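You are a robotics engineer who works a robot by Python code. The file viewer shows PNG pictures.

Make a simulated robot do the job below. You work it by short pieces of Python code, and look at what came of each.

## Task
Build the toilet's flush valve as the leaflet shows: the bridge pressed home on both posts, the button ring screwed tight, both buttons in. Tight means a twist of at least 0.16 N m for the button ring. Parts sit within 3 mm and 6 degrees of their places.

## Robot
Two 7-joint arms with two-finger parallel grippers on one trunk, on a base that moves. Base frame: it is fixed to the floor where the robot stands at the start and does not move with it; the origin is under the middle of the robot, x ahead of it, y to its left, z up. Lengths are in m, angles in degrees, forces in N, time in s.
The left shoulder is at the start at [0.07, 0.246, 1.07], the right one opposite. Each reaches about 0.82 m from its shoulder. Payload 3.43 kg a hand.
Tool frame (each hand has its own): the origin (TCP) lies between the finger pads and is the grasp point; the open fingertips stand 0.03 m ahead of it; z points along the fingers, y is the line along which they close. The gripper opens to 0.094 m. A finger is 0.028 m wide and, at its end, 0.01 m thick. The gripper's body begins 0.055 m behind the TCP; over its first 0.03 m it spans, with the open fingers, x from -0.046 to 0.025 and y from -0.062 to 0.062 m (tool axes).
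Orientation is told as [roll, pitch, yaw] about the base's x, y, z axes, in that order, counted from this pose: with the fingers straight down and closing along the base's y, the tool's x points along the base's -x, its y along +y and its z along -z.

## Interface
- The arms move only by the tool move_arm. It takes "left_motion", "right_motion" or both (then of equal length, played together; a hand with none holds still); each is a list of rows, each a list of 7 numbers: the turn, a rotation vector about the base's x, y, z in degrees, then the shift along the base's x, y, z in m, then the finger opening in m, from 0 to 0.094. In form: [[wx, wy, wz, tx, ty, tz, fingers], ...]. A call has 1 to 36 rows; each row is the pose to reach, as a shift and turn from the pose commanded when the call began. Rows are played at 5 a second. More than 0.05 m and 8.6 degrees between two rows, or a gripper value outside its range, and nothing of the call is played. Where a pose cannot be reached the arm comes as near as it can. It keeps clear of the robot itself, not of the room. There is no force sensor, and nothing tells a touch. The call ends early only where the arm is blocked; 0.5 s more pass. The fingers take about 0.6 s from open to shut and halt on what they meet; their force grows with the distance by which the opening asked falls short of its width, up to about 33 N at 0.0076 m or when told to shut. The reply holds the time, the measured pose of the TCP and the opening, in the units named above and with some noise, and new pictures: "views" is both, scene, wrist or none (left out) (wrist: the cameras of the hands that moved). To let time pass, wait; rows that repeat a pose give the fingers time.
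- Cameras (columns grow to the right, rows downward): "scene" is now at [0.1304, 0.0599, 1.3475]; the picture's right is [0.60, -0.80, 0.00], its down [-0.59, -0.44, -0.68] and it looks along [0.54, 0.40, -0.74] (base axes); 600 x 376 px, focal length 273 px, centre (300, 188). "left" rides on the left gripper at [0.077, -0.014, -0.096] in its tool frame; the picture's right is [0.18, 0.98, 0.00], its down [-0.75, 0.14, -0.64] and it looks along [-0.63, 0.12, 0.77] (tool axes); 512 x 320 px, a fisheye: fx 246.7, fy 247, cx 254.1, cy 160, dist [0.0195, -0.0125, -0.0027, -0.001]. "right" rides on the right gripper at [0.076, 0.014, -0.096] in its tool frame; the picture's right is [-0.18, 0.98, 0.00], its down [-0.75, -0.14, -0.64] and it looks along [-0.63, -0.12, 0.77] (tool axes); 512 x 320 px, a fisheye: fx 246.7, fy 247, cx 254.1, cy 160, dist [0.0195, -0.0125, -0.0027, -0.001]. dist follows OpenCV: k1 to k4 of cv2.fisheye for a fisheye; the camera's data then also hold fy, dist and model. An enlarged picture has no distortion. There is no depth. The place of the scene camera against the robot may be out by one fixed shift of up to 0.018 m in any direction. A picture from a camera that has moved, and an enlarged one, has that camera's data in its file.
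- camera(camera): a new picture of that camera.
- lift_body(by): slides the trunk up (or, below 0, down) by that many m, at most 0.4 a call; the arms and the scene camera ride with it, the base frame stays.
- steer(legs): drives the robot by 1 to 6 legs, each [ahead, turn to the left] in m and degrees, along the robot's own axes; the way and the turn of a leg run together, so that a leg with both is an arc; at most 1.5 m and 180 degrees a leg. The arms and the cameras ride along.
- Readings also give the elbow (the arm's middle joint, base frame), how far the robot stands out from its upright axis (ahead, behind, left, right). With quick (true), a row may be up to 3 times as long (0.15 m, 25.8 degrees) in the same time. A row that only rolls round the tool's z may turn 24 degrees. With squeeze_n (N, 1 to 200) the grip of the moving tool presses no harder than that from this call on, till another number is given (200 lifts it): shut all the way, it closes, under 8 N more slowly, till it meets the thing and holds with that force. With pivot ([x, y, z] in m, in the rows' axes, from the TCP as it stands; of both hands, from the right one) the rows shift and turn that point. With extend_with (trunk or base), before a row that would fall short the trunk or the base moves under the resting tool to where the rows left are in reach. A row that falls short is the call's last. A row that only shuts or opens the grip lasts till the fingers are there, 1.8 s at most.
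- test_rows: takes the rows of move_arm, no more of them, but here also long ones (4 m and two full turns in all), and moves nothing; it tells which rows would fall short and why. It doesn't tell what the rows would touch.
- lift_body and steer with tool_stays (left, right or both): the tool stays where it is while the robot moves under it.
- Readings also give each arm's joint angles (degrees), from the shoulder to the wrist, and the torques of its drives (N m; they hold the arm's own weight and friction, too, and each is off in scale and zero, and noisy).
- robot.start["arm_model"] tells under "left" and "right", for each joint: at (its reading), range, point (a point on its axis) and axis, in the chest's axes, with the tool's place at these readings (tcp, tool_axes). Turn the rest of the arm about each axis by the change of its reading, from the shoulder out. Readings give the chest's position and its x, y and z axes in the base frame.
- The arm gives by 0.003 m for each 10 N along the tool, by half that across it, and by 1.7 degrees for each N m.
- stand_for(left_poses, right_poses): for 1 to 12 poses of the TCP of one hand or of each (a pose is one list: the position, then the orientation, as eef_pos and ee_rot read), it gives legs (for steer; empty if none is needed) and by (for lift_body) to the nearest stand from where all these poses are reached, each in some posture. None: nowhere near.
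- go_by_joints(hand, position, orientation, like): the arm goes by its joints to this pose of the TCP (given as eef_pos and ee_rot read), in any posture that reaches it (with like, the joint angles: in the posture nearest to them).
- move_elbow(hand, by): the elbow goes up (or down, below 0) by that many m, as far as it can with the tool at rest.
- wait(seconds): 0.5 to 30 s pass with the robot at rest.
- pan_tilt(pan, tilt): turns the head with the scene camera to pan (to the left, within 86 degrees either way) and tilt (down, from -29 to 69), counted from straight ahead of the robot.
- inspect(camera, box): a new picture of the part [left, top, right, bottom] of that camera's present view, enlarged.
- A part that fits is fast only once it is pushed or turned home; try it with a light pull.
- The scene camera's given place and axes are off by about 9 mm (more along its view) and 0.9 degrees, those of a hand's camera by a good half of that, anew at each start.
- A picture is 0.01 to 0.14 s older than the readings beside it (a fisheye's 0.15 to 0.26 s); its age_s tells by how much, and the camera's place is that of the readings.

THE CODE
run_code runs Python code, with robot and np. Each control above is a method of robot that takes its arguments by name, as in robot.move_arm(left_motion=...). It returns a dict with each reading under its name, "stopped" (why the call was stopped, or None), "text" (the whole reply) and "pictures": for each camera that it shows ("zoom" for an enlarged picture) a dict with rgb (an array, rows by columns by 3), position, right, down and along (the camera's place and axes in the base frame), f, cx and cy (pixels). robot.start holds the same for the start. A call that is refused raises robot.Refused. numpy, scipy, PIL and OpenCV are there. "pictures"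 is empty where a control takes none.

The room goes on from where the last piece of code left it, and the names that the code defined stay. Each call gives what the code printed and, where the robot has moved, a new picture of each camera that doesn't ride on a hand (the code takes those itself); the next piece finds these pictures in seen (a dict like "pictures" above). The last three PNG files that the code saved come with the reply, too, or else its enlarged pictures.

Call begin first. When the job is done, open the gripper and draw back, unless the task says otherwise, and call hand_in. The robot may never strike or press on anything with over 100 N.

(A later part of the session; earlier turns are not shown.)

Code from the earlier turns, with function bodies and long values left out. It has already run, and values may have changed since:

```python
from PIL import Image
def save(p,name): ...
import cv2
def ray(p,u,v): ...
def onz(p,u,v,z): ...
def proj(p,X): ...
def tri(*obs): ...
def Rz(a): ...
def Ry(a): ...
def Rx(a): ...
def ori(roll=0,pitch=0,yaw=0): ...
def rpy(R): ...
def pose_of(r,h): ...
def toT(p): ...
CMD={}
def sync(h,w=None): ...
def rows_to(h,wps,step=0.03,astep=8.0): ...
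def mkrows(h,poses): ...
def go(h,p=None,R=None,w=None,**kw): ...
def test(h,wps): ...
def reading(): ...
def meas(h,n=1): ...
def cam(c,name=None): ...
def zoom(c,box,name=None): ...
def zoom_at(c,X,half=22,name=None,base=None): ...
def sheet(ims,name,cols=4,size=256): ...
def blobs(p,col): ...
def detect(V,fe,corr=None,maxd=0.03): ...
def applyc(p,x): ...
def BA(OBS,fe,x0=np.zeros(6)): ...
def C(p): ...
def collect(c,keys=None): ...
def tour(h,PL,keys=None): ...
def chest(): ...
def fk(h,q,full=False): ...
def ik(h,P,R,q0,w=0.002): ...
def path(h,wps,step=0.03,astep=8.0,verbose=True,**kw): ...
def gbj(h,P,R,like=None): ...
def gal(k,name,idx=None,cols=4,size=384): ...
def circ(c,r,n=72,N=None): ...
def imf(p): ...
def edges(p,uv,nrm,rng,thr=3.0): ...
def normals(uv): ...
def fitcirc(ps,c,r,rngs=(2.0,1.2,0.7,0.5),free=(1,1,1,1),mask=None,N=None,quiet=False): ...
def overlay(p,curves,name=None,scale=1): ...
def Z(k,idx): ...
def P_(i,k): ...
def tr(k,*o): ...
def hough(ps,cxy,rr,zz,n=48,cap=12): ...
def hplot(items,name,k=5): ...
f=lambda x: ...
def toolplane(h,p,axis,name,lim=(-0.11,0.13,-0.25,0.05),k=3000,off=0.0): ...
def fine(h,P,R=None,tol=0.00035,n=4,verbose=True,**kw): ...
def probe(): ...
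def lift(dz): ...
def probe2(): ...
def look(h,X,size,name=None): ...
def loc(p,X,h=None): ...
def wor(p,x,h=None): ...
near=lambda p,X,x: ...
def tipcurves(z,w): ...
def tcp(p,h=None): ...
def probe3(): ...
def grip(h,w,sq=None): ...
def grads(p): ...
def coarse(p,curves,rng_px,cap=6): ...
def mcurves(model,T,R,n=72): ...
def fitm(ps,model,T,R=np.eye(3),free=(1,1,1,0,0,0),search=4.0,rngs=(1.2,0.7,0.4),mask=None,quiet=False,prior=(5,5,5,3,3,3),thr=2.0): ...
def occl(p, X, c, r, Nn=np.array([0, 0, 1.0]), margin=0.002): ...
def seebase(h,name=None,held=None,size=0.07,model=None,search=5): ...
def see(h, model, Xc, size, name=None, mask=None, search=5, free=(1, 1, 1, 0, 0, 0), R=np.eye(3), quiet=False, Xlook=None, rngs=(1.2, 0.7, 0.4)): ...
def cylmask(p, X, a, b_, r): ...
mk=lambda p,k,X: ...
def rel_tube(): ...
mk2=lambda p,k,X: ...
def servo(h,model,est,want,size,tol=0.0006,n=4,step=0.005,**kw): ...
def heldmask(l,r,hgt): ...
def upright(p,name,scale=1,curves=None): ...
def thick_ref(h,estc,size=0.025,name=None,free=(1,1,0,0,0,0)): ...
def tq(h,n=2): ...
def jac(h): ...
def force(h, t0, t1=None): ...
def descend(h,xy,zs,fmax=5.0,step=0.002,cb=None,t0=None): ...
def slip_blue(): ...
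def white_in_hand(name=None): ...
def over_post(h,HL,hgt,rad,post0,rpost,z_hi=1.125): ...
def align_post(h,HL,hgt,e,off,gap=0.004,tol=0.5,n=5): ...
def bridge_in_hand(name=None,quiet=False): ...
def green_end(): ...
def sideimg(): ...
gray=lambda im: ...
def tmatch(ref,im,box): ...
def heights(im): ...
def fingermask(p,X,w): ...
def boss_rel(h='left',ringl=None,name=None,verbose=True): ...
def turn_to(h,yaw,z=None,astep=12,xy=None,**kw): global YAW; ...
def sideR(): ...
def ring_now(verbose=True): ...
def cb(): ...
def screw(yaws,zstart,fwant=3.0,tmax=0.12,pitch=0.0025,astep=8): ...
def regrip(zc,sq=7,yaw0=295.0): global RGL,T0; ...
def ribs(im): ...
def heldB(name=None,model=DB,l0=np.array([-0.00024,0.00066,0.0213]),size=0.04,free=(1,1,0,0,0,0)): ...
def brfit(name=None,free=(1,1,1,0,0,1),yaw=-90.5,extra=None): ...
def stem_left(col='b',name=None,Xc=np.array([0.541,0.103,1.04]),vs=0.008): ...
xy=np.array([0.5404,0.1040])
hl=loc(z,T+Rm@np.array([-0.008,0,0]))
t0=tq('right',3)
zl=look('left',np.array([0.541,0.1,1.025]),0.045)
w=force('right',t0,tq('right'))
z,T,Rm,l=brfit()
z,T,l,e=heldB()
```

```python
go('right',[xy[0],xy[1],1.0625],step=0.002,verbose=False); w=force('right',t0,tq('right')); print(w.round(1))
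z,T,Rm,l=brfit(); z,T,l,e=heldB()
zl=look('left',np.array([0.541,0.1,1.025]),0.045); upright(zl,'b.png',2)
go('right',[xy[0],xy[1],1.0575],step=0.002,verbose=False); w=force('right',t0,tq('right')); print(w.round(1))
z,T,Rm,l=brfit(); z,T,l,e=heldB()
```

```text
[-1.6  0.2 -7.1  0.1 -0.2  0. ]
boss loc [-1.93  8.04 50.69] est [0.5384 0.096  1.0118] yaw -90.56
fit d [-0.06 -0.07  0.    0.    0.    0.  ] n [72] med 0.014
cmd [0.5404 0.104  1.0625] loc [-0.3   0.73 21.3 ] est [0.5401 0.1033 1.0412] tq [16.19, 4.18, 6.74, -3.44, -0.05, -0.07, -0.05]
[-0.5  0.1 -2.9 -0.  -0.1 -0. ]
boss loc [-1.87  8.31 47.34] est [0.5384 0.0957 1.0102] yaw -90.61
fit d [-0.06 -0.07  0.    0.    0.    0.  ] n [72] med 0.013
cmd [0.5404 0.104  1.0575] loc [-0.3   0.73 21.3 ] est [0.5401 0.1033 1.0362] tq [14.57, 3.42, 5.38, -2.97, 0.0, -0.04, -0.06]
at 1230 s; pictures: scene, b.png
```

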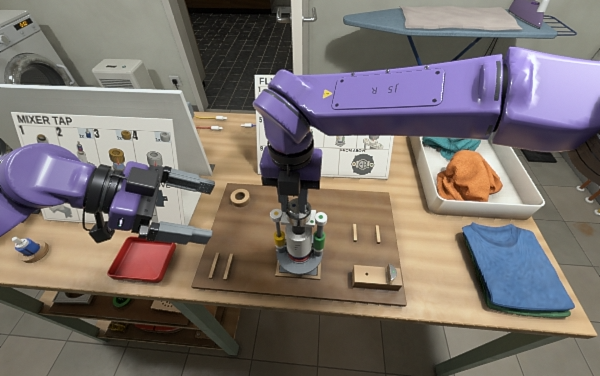

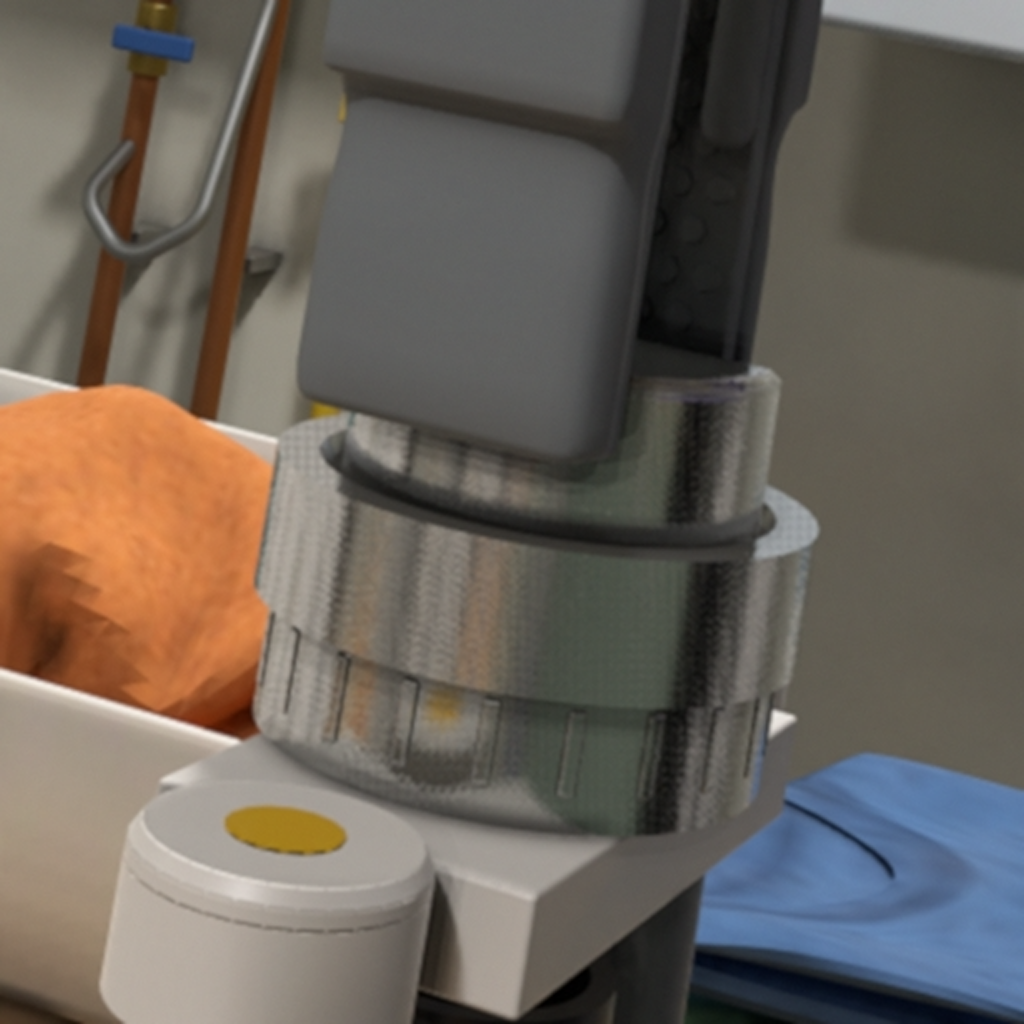

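```python
go('right',[xy[0],xy[1],1.059],step=0.002,verbose=False)
grip('right',0.033)
go('right',[xy[0],xy[1],1.10],step=0.008,verbose=False)
go('right',[0.5404,0.03,1.10],step=0.02,verbose=False)
z,T,Rm,l=brfit('a.png')
zr=look('right',T+[0,0,0.008],0.032,'b.png')
zs=look('scene',np.array([0.541,0.1,1.025]),0.035,'c.png')
```

```text
right width 0.0326
boss loc [ -1.19 -66.39  88.57] est [0.54   0.0964 1.0114] yaw -90.62
at 1235 s; pictures: scene, a.png, b.png, c.png
```

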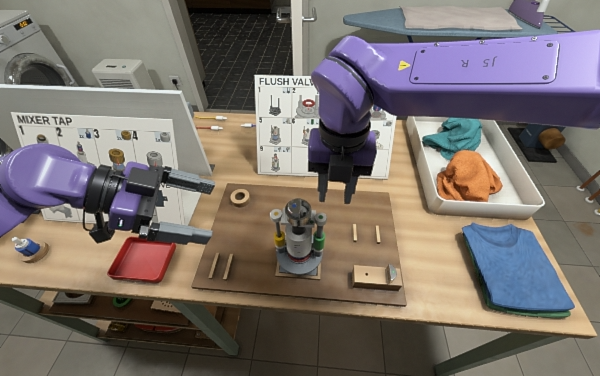

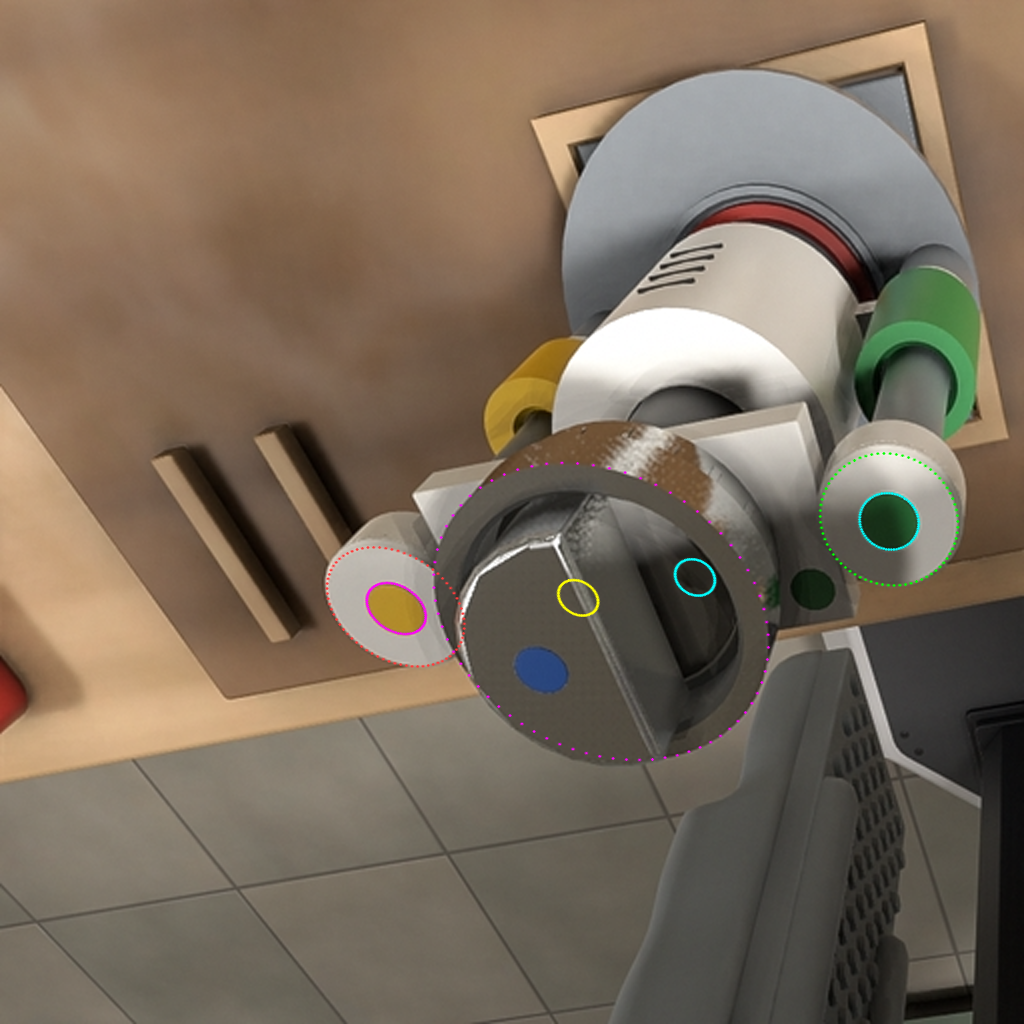

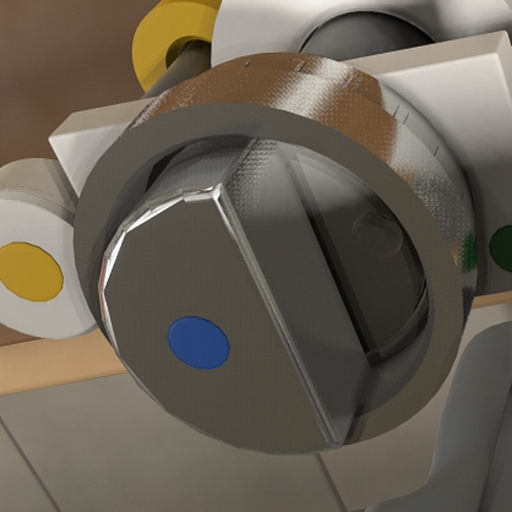

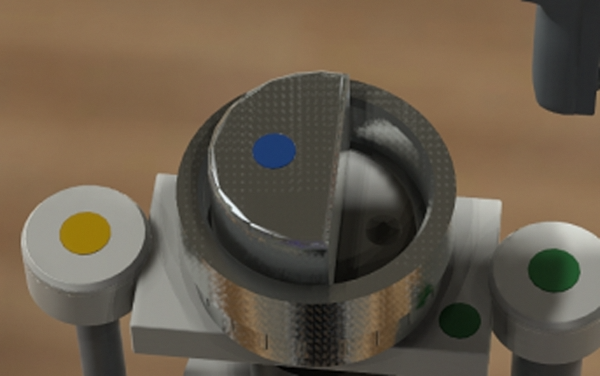

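```python
z,T,Rm,l=brfit()
zr=look('right',T+[0,0,0.008],0.032)
# shift of frames between both pictures is removed by going through loc
T2=wor(zr,l)
d=fitcirc([zr],T2+Rm@np.array([-0.008,0,0.0225]),0.004,free=(1,0,1,1),rngs=(2.5,1.5,0.8,0.4))
print('dot rel boss',(Rm.T@(d[:3]-T2))*1000)
hgt=(d[2]-T2[2])
fl=lambda zz,off=0.0037:np.array([T2+Rm@np.array([off,t,zz]) for t in np.linspace(-0.019,0.019,30)])
im=overlay(zr,[fl(0),fl(hgt),circ(d[:3],d[3])],None,2)
Image.fromarray(np.clip((im/255.)**0.6*255,0,255).astype(np.uint8)).save('a.png')
zoom('scene',[255,140,400,185],'b.png');
```

```text
boss loc [ -1.29 -66.37  88.63] est [0.5399 0.0964 1.0114] yaw -90.59
c [0.5393 0.1054 1.0338] dia mm 8.01 n 72 med 0.03
dot rel boss [-7.9865 -1.3063 21.7721]
at 1235 s; pictures: scene, a.png, b.png
```

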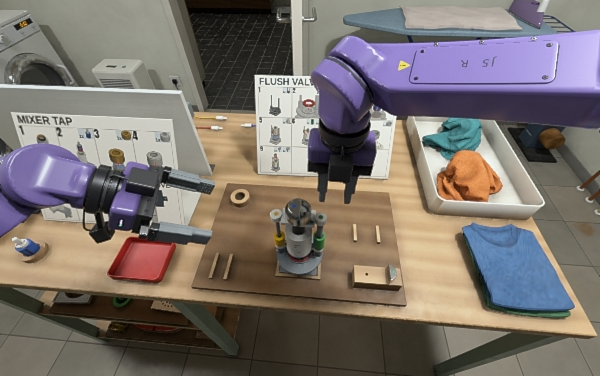

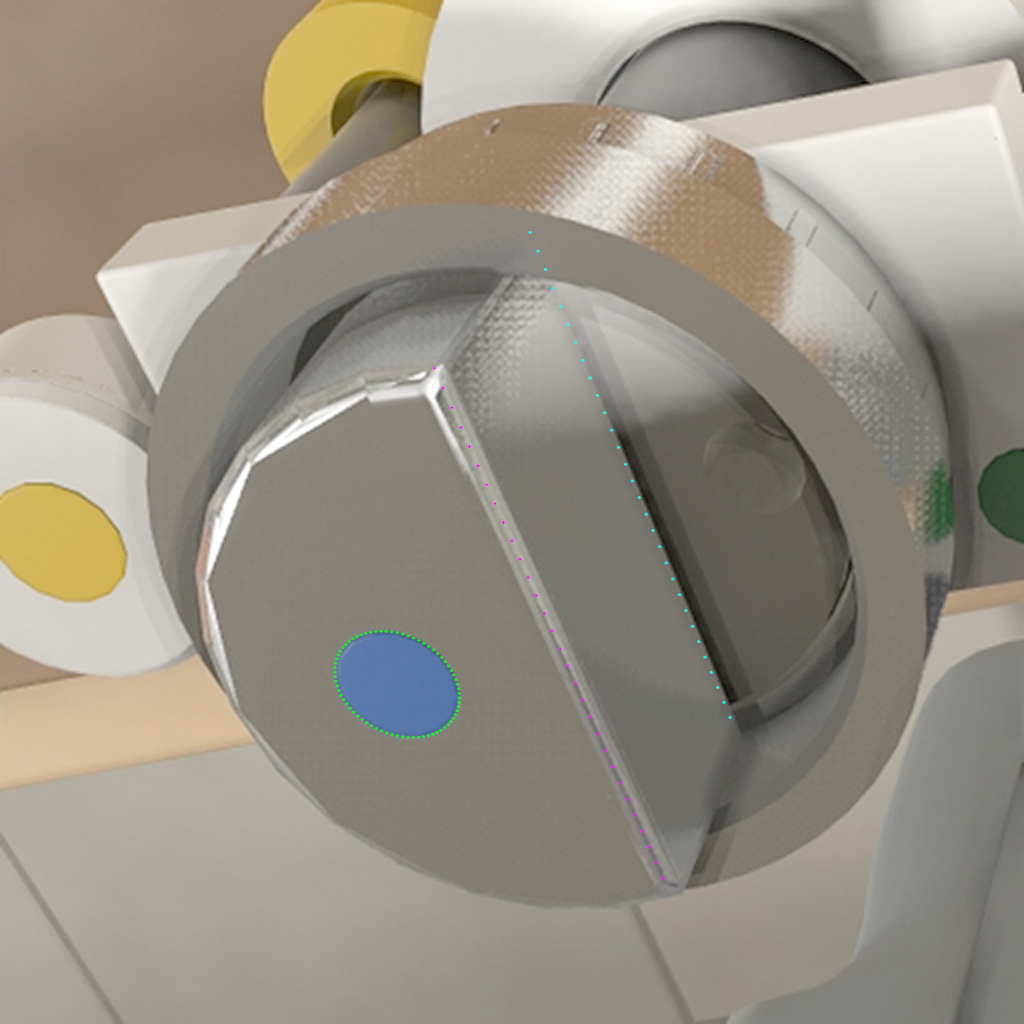

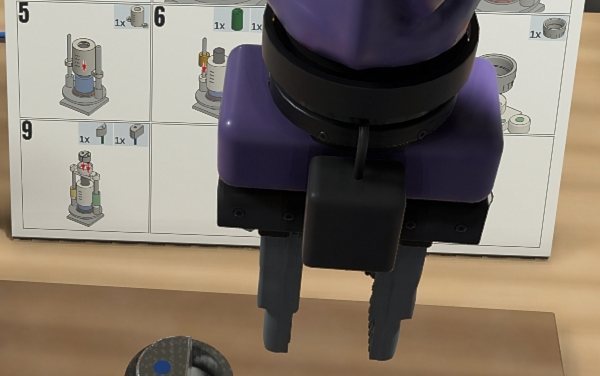

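```python
G0=np.array([0.4950,-0.1152,0.8743])
go('right',[0.495,-0.115,1.10],ori(0,0,-179.5),w=0.03,step=0.025,verbose=False)
go('right',[0.495,-0.115,0.96],step=0.02,verbose=False)
def seeG(X,name=None,size=0.035):
    h='right'; reading(); c=CMD[h]; b=C(cam(h)); X0=wor(b,c[1].T@(np.array(X)-c[0])); z=look(h,X0,size)
    im=z['rgb'].astype(int); m=(im[...,1]>im[...,0]+30)&(im[...,1]>im[...,2]+15)
    n,lab,st,ce=cv2.connectedComponentsWithStats(m.astype(np.uint8)); uv0=proj(z,X0)[0]
    k=min([k for k in range(1,n) if st[k,4]>150],key=lambda k:np.hypot(*(ce[k]-uv0)))
    X1=onz(z,*ce[k],X0[2])
    d=fitcirc([z],X1,0.00244,free=(1,1,0,1),rngs=(0.7,0.4),quiet=True); l=loc(z,d[:3]); e=c[0]+c[1]@l
    print('cmd',c[0],'loc',(l*1000).round(2),'est',e,'dia %.3f'%(d[3]*2000))
    if name: overlay(z,[circ(d[:3],d[3])],name,2)
    return z,d,l,e
z1,d1,l1,e1=seeG(G0,'a.png')
go('right',[0.495,-0.115,0.915],step=0.01,verbose=False)
z2,d2,l2,e2=seeG(G0,'b.png')
```

```text
cmd [ 0.495 -0.115  0.96 ] loc [-0.55  3.19 85.69] est [ 0.4945 -0.1182  0.8743] dia 4.997
Traceback (most recent call last):
  File "code119", line 16, in <module>
    z2,d2,l2,e2=seeG(G0,'b.png')
                ~~~~^^^^^^^^^^^^
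  File "code119", line 8, in seeG
    k=min([k for k in range(1,n) if st[k,4]>150],key=lambda k:np.hypot(*(ce[k]-uv0)))
ValueError: min() iterable argument is empty
at 1242 s; pictures: scene, a.png
```

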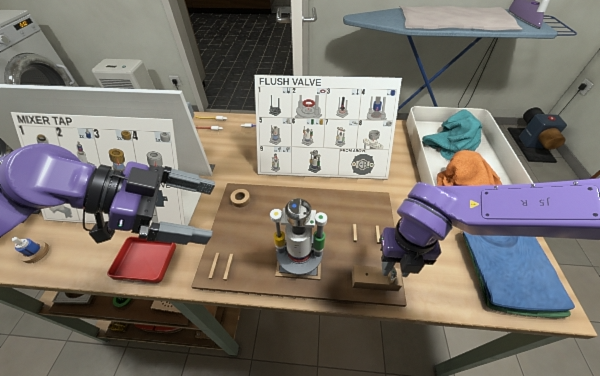

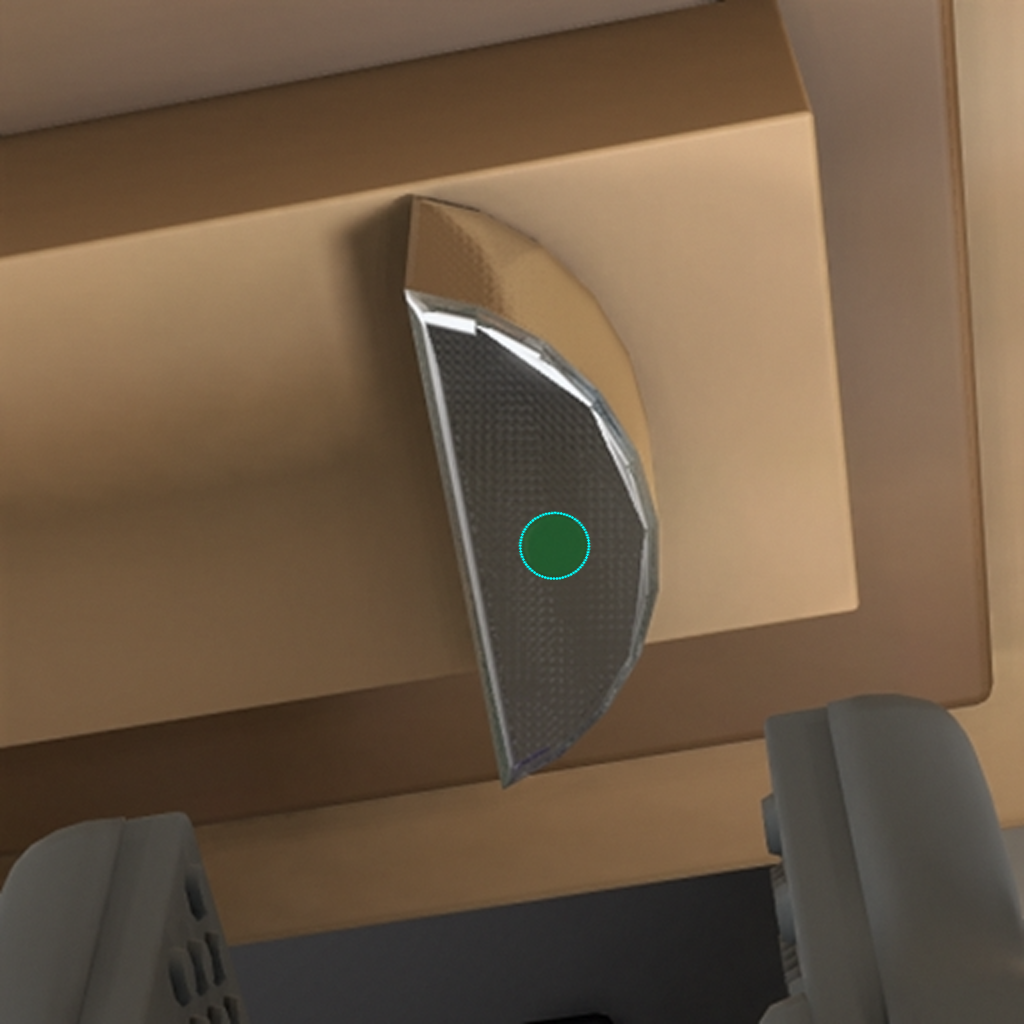

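```python
cam('right','a.png')
DG=[([0,0,0],0.0025)]
z2,T,l,e=see('right',DG,e1,0.035,'b.png',free=(1,1,0,0,0,0),rngs=(0.7,0.4))
d2=fitcirc([z2],T,0.0025,free=(1,1,0,1),rngs=(0.5,0.4))
```

```text
fit d [0.09 1.67 0.   0.   0.   0.  ] n [72] med 0.017
cmd [ 0.495 -0.115  0.915] loc [-0.44  1.52 40.69] est [ 0.4946 -0.1165  0.8743] tq [13.74, 0.12, 6.35, -0.36, -0.06, -0.07, -0.01]
c [ 0.495  -0.1163  0.874 ] dia mm 4.96 n 72 med 0.02
at 1242 s; pictures: scene, a.png, b.png
```

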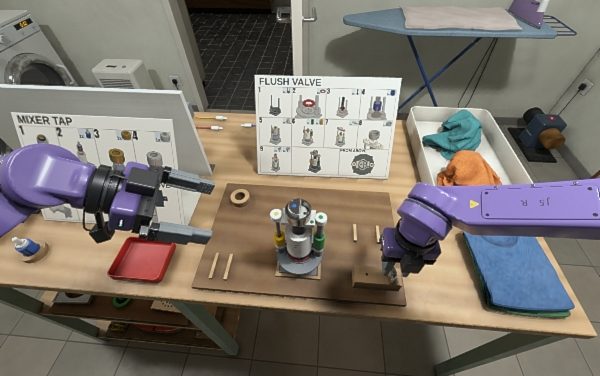

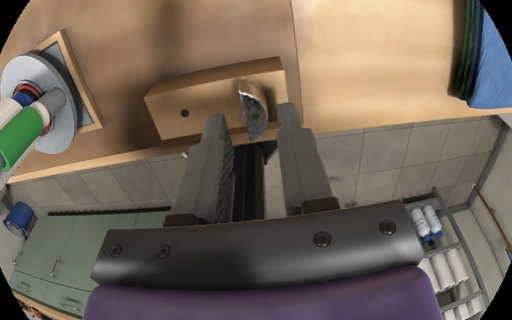

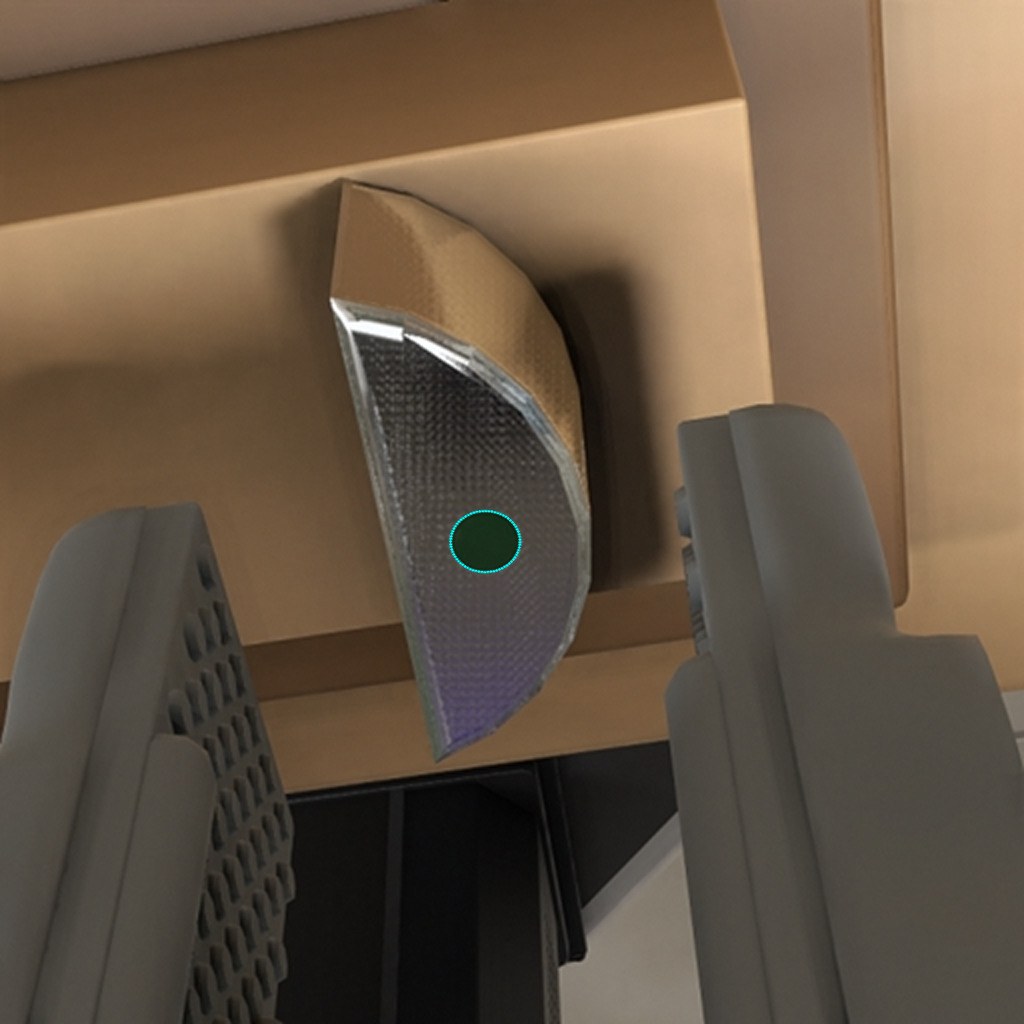

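```python
z,T,l,e=servo('right',DG,e,[0,0.00015,0.0245],0.035,name='a.png',free=(1,1,0,0,0,0),rngs=(0.7,0.4))
if np.abs(l[:2]).max()<0.0012:
    grip('right',0.021); grip('right',0.0,18)
    z,T,lG,e=see('right',DG,e,0.035,'b.png',free=(1,1,0,0,0,0),rngs=(0.7,0.4))
```

```text
cmd [ 0.4946 -0.1164  0.8988] loc [ 0.48 -0.59 24.5 ] est [ 0.495  -0.1158  0.8743] tq [14.28, 0.52, 6.4, 0.16, -0.09, -0.09, -0.01]
cmd [ 0.495  -0.1156  0.8988] loc [-0.62  0.53 24.5 ] est [ 0.4944 -0.1162  0.8743] tq [13.99, 0.01, 6.03, -0.34, -0.12, -0.06, -0.03]
cmd [ 0.4946 -0.1159  0.8988] loc [-0.59  0.55 24.5 ] est [ 0.4941 -0.1164  0.8743] tq [14.1, 0.07, 6.18, 0.22, -0.12, -0.05, -0.03]
right width 0.0211
right width 0.0137
fit d [1.12 0.39 0.   0.   0.   0.  ] n [72] med 0.017
cmd [ 0.4946 -0.1159  0.8988] loc [ 0.53  0.17 24.5 ] est [ 0.4952 -0.1161  0.8743] tq [13.08, 0.01, 5.67, 0.19, 0.0, -0.06, -0.03]
at 1249 s; pictures: scene, a.png, b.png
```

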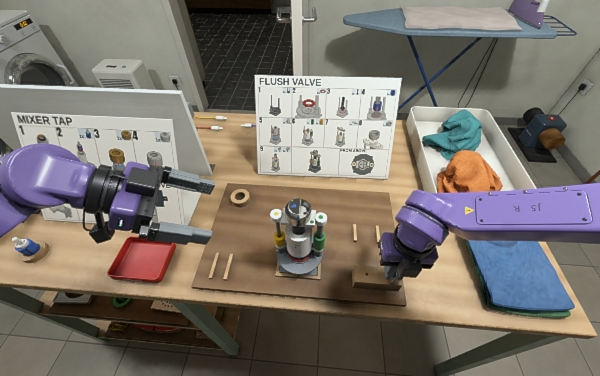

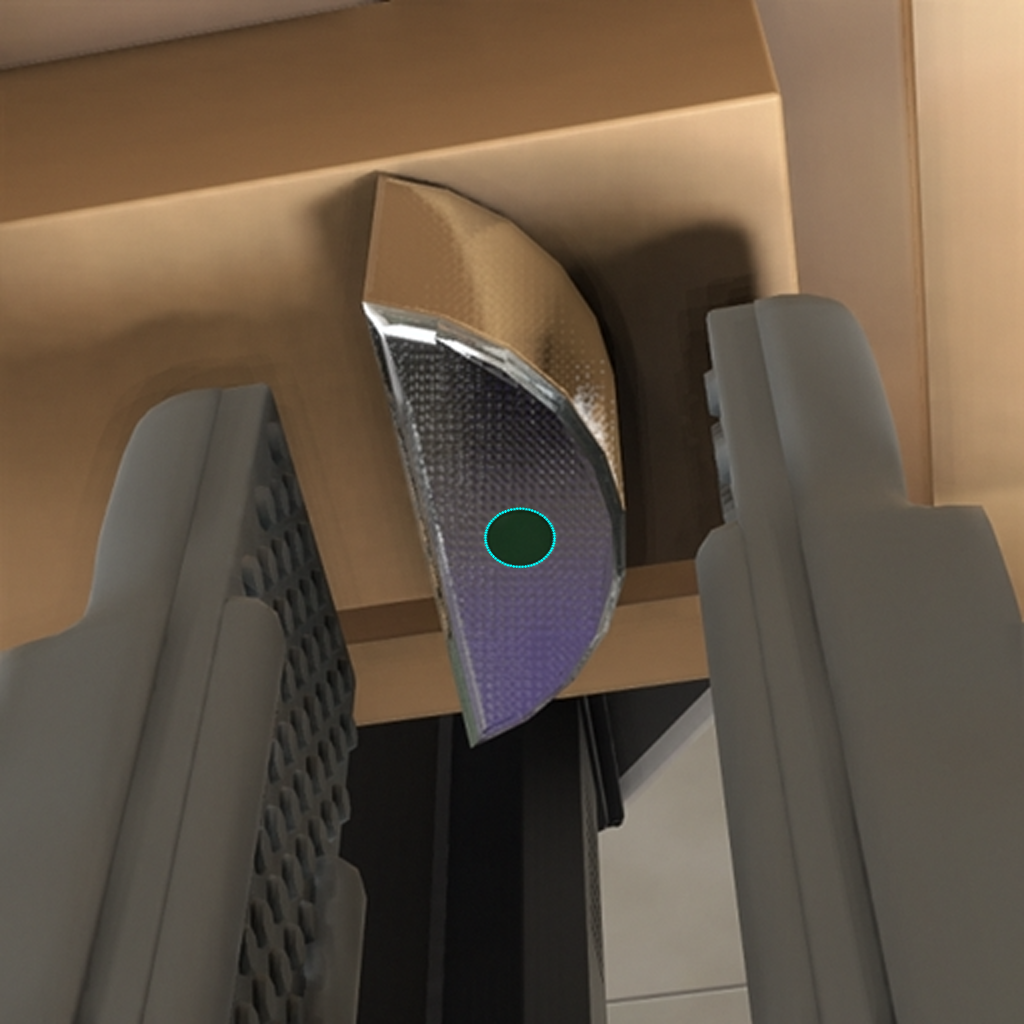

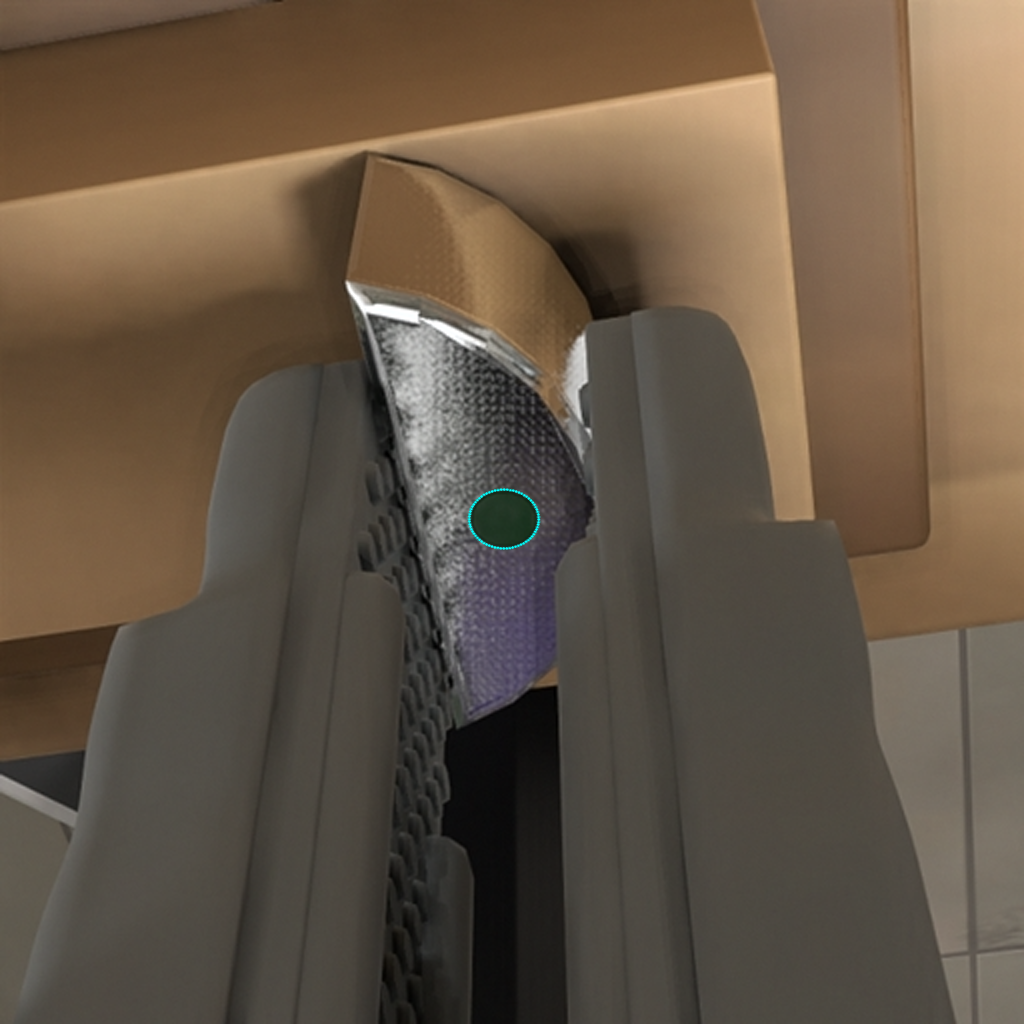

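```python
p0=CMD['right'][0].copy()
go('right',p0+[0,0,0.015],step=0.003,verbose=False)
z,T,l,e=heldB(model=DG,l0=lG,size=0.035)
go('right',p0+[0,0,0.05],step=0.005,verbose=False)
z,T,l,e=heldB(model=DG,l0=lG,size=0.035)
if np.abs(l-lG).max()<0.001:
    go('right',[p0[0],p0[1],1.13],step=0.025,verbose=False)
    go('right',[0.5385,0.0835,1.13],ori(0,0,-180.7),step=0.02,verbose=False)
    z,T,lG,e=heldB(model=DG,l0=lG,size=0.035)
    z,T,Rm,l=brfit('a.png'); hl=loc(z,T+Rm@np.array([0.0125,0,0])); print('hole loc',hl*1000)
    zl,Tr,P=stem_left('g','b.png',Xc=np.array([0.541,0.09,1.055]),vs=-0.0125)
    zs=look('scene',np.array([0.541,0.09,1.05]),0.05,'c.png')
```

```text
fit d [0.02 0.01 0.   0.   0.   0.  ] n [72] med 0.026
cmd [ 0.4946 -0.1159  0.9138] loc [ 0.55  0.16 24.5 ] est [ 0.4952 -0.116   0.8893] tq [13.77, 0.43, 6.26, -0.45, -0.09, -0.1, -0.05]
fit d [0.03 0.   0.   0.   0.   0.  ] n [72] med 0.034
cmd [ 0.4946 -0.1159  0.9488] loc [ 0.56  0.17 24.5 ] est [ 0.4952 -0.116   0.9243] tq [13.75, -0.52, 6.22, -0.78, -0.07, -0.09, -0.01]
fit d [ 0.04 -0.02  0.    0.    0.    0.  ] n [72] med 0.021
cmd [0.5385 0.0835 1.13  ] loc [ 0.57  0.19 24.5 ] est [0.5391 0.0833 1.1055] tq [15.55, 4.82, 6.37, -4.0, -0.13, -0.07, -0.04]
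boss loc [  0.45 -11.77 118.11] est [0.5391 0.0953 1.0119] yaw -90.72
hole loc [  0.3667   0.7303 118.124 ]
fit d [-1.3  -0.37 -0.27  0.    0.    0.  ] n [55, 59] med 0.070
  h 31: u 0.51  w 5.6
  h 35: u 0.50  w 5.6
  h 39: u 0.52  w 5.7
  h 43: u 0.55  w 5.7
  h 47: u 0.60  w 5.7
  h 51: u 0.64  w 5.6
  h 55: u 0.89  w 5.4
tip above ring 29.26291780437351 ring [0.5395 0.0966 1.0242]
at 1260 s; pictures: scene, a.png, b.png, c.png
```

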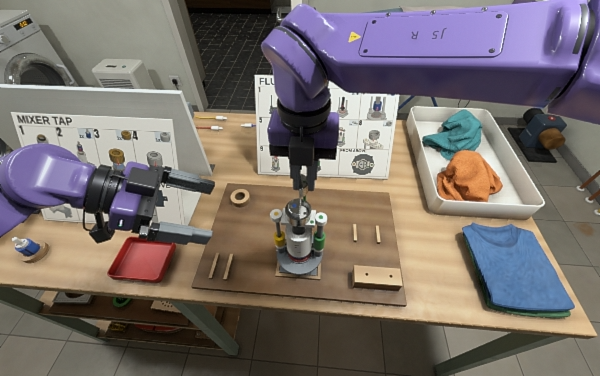

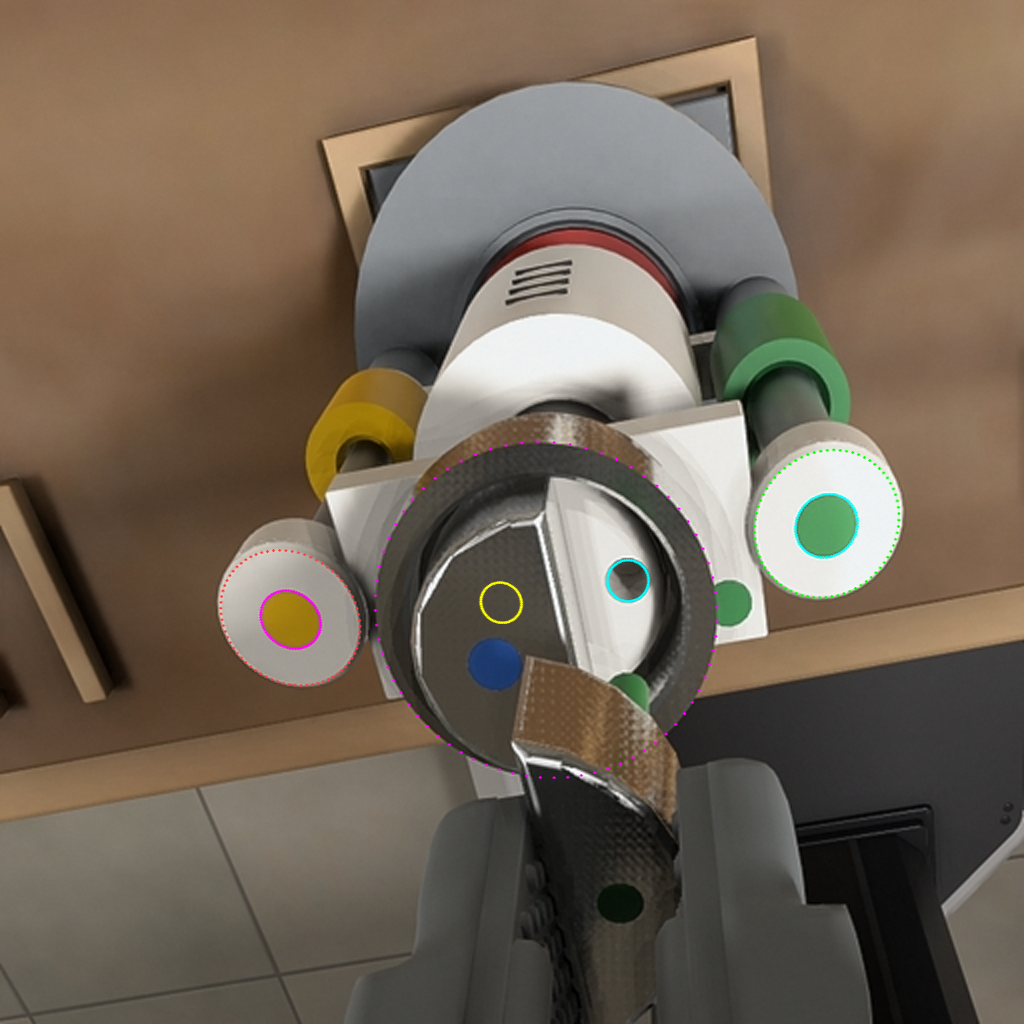

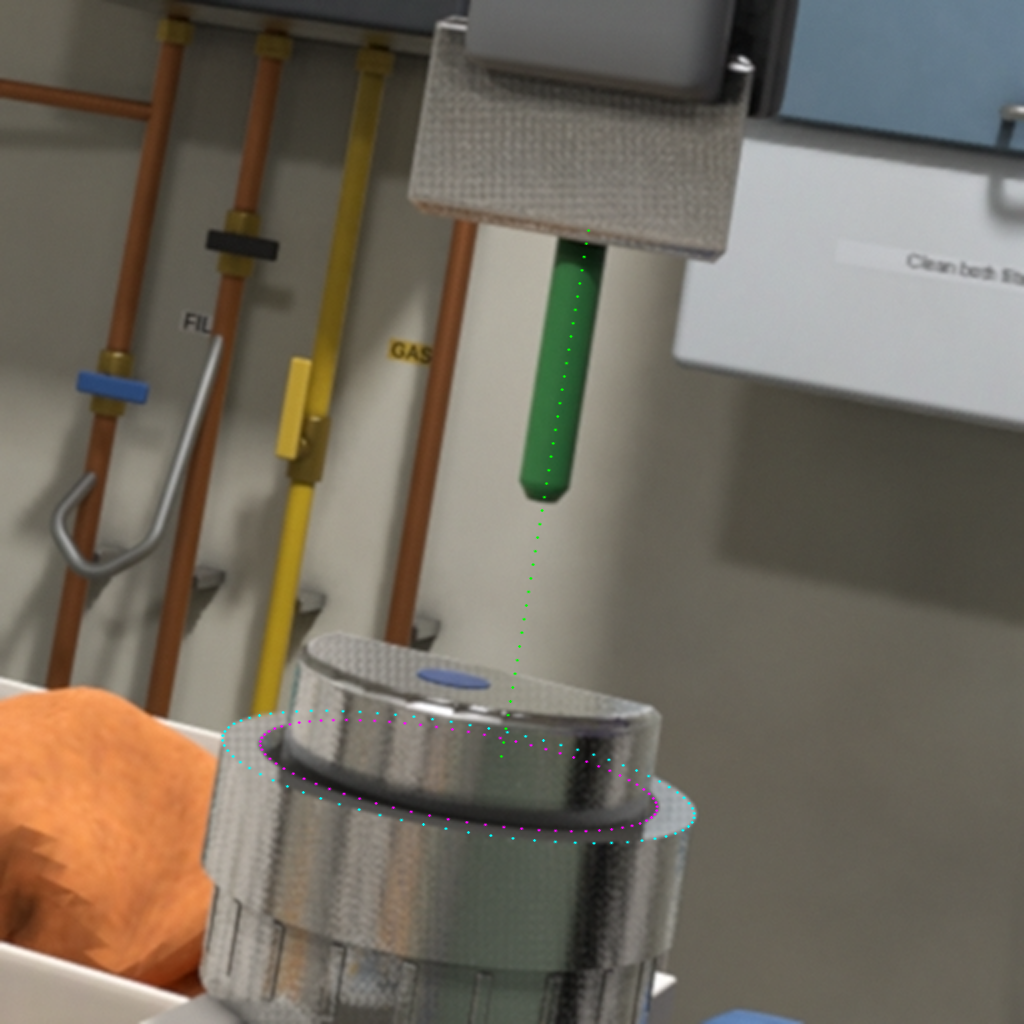

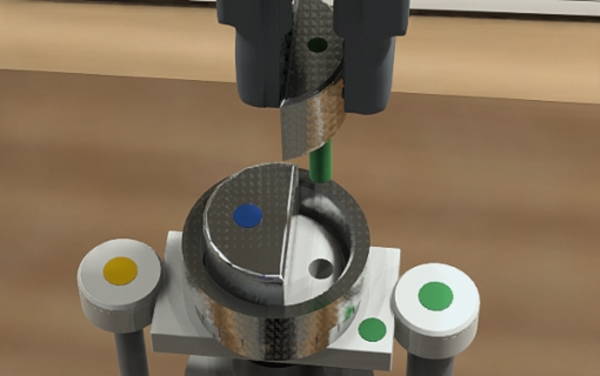

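```python
xy=np.array([0.5382,0.0830])
go('right',[xy[0],xy[1],1.092],step=0.006)
z,T,Rm,l=brfit('a.png'); hl=loc(z,T+Rm@np.array([0.0125,0,0])); print('hole loc',hl*1000)
zl,Tr,P=stem_left('g','b.png',Xc=np.array([0.541,0.09,1.04]),vs=-0.0125)
zs=look('scene',np.array([0.540,0.092,1.025]),0.03,'c.png')
```

```text
right at [0.5385 0.084  1.0922] rpy [  0.    0.  179.6] w 0.0137 err mm [0.3 1.  0.2] J [124.0, 10.2, 69.1, 92.7, 96.3, 91.6, 45.2]
boss loc [ -0.09 -12.84  79.79] est [0.5383 0.0958 1.0122] yaw -90.66
hole loc [-0.1584 -0.337  79.7927]
fit d [-1.18 -0.54 -0.33  0.    0.    0.  ] n [55, 60] med 0.094
  h 7: u 0.68  w 5.5
  h 11: u 0.70  w 5.0
  h 15: u 0.85  w 5.1
tip above ring 5.246432638599474 ring [0.5396 0.0965 1.0242]
at 1263 s; pictures: scene, a.png, b.png, c.png
```

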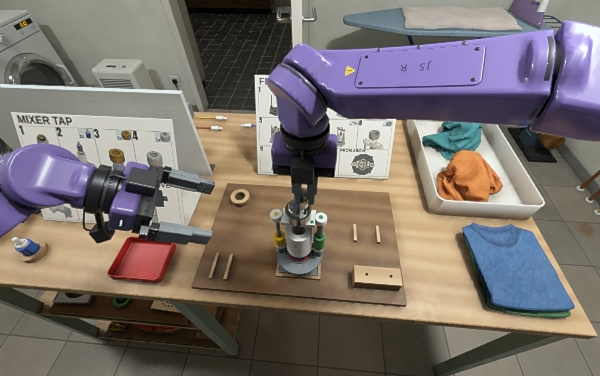

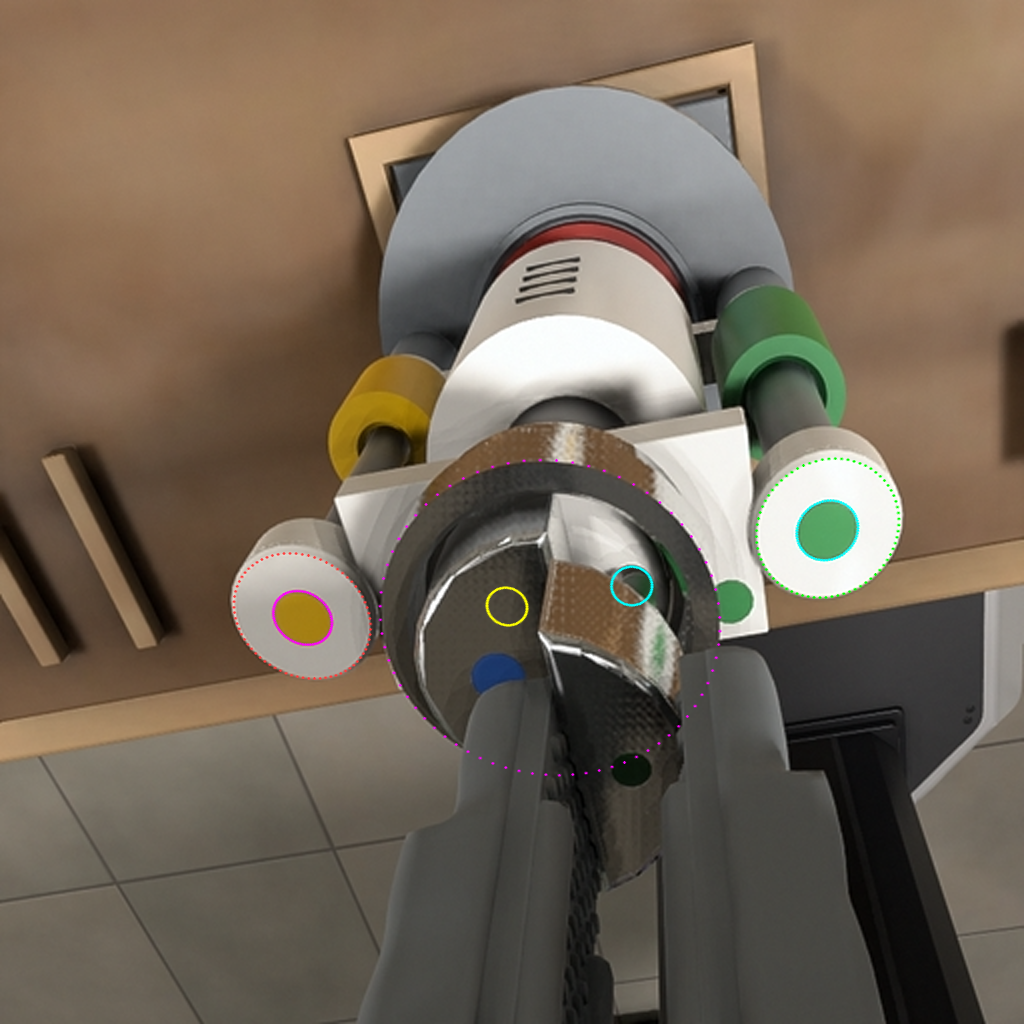

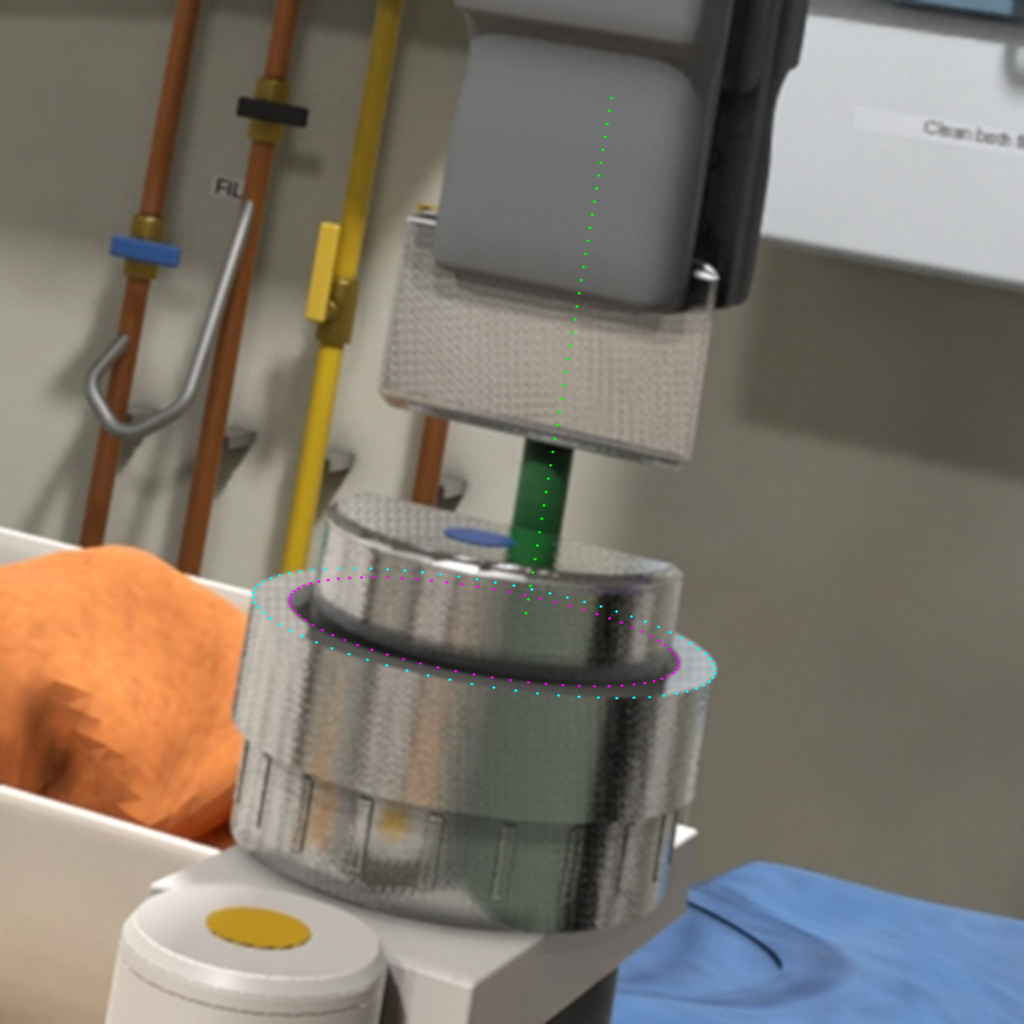

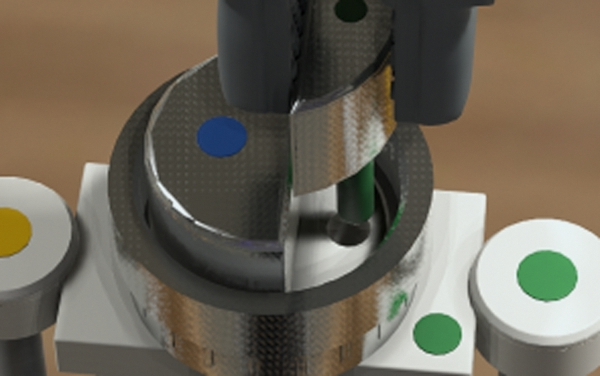

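```python
xy=np.array([0.5374,0.0841])
go('right',[xy[0],xy[1],1.0908],step=0.006)
z,T,Rm,l=brfit(); hl=loc(z,T+Rm@np.array([0.0125,0,0])); print('hole loc',hl*1000)
zl,Tr,P=stem_left('g',None,Xc=np.array([0.541,0.09,1.04]),vs=-0.0125)
zs=look('scene',np.array([0.540,0.09,1.02]),0.024,'c.png')
```

```text
right at [0.5376 0.0834 1.0902] rpy [  0.    0.1 179.6] w 0.0137 err mm [ 0.2 -0.7 -0.6] J [123.9, 10.0, 69.2, 92.8, 96.3, 91.4, 45.5]
boss loc [  0.9  -11.66  78.66] est [0.5384 0.0957 1.0121] yaw -90.74
hole loc [ 0.8261  0.8395 78.6554]
fit d [-1.33 -0.54 -0.27  0.    0.    0.  ] n [58, 58] med 0.088
  h 7: u 0.28  w 5.3
  h 11: u 0.23  w 4.8
  h 15: u 0.50  w 4.5
tip above ring 5.375057027727781 ring [0.5395 0.0965 1.0242]
at 1264 s; pictures: scene, c.png
```

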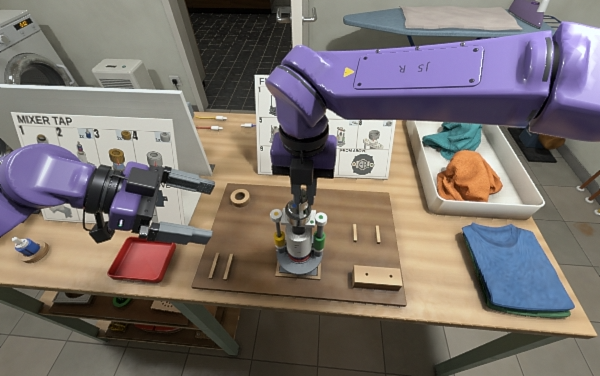

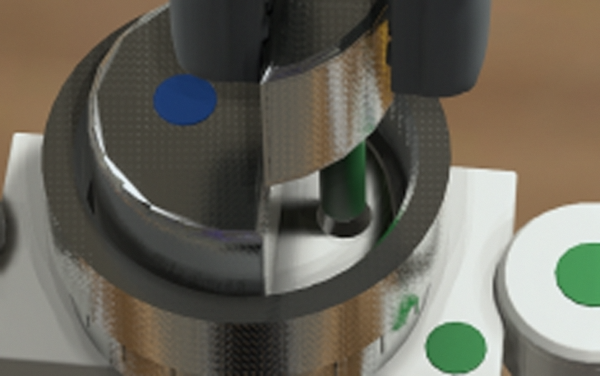

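```python
ok=descend('right',xy,[1.089,1.087,1.085,1.0825],fmax=4)
if ok:
    xy=np.array([0.5375,0.0837])
    ok=descend('right',xy,[1.080,1.078,1.075,1.072,1.069,1.067],fmax=4)
z,T,l,e=heldB(model=DG,l0=lG,size=0.035)
z,T,Rm,l=brfit('a.png'); hl=loc(z,T+Rm@np.array([0.0125,0,0])); print('hole loc',hl*1000)
zl=look('left',np.array([0.540,0.095,1.03]),0.04); upright(zl,'b.png',2)
zs=look('scene',np.array([0.540,0.092,1.03]),0.03,'c.png')
```

```text
z 1.0890 F [1.3 0.2 0.6] M [-0.12  0.25  0.02]
z 1.0870 F [0.3 0.6 0.4] M [-0.08  0.02  0.02]
z 1.0850 F [-0.  -0.2 -0.1] M [ 0.04 -0.03 -0.03]
z 1.0825 F [-0.2 -0.8 -0.5] M [ 0.15 -0.04  0.04]
z 1.0800 F [ 1.2 -0.3 -0.4] M [0.04 0.23 0.04]
z 1.0780 F [ 0.7  0.3 -0.1] M [-0.14  0.11  0.01]
z 1.0750 F [ 0.5  0.2 -0.1] M [-0.06  0.03 -0.01]
z 1.0720 F [-0.4 -0.6 -0.1] M [ 0.12 -0.05  0.04]
z 1.0690 F [0.9 0.5 0.5] M [-0.1   0.12 -0.03]
z 1.0670 F [ 0.1 -0.7  0.1] M [0.13 0.04 0.03]
fit d [ 0.04 -0.03  0.    0.    0.    0.  ] n [72] med 0.028
cmd [0.5375 0.0837 1.067 ] loc [ 0.61  0.22 24.5 ] est [0.5381 0.0835 1.0425] tq [15.9, 4.07, 6.63, -3.23, -0.11, -0.06, -0.02]
boss loc [  1.32 -12.48  54.66] est [0.539  0.0962 1.0123] yaw -90.70
hole loc [ 1.239   0.0222 54.6559]
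at 1285 s; pictures: scene, a.png, b.png, c.png
```

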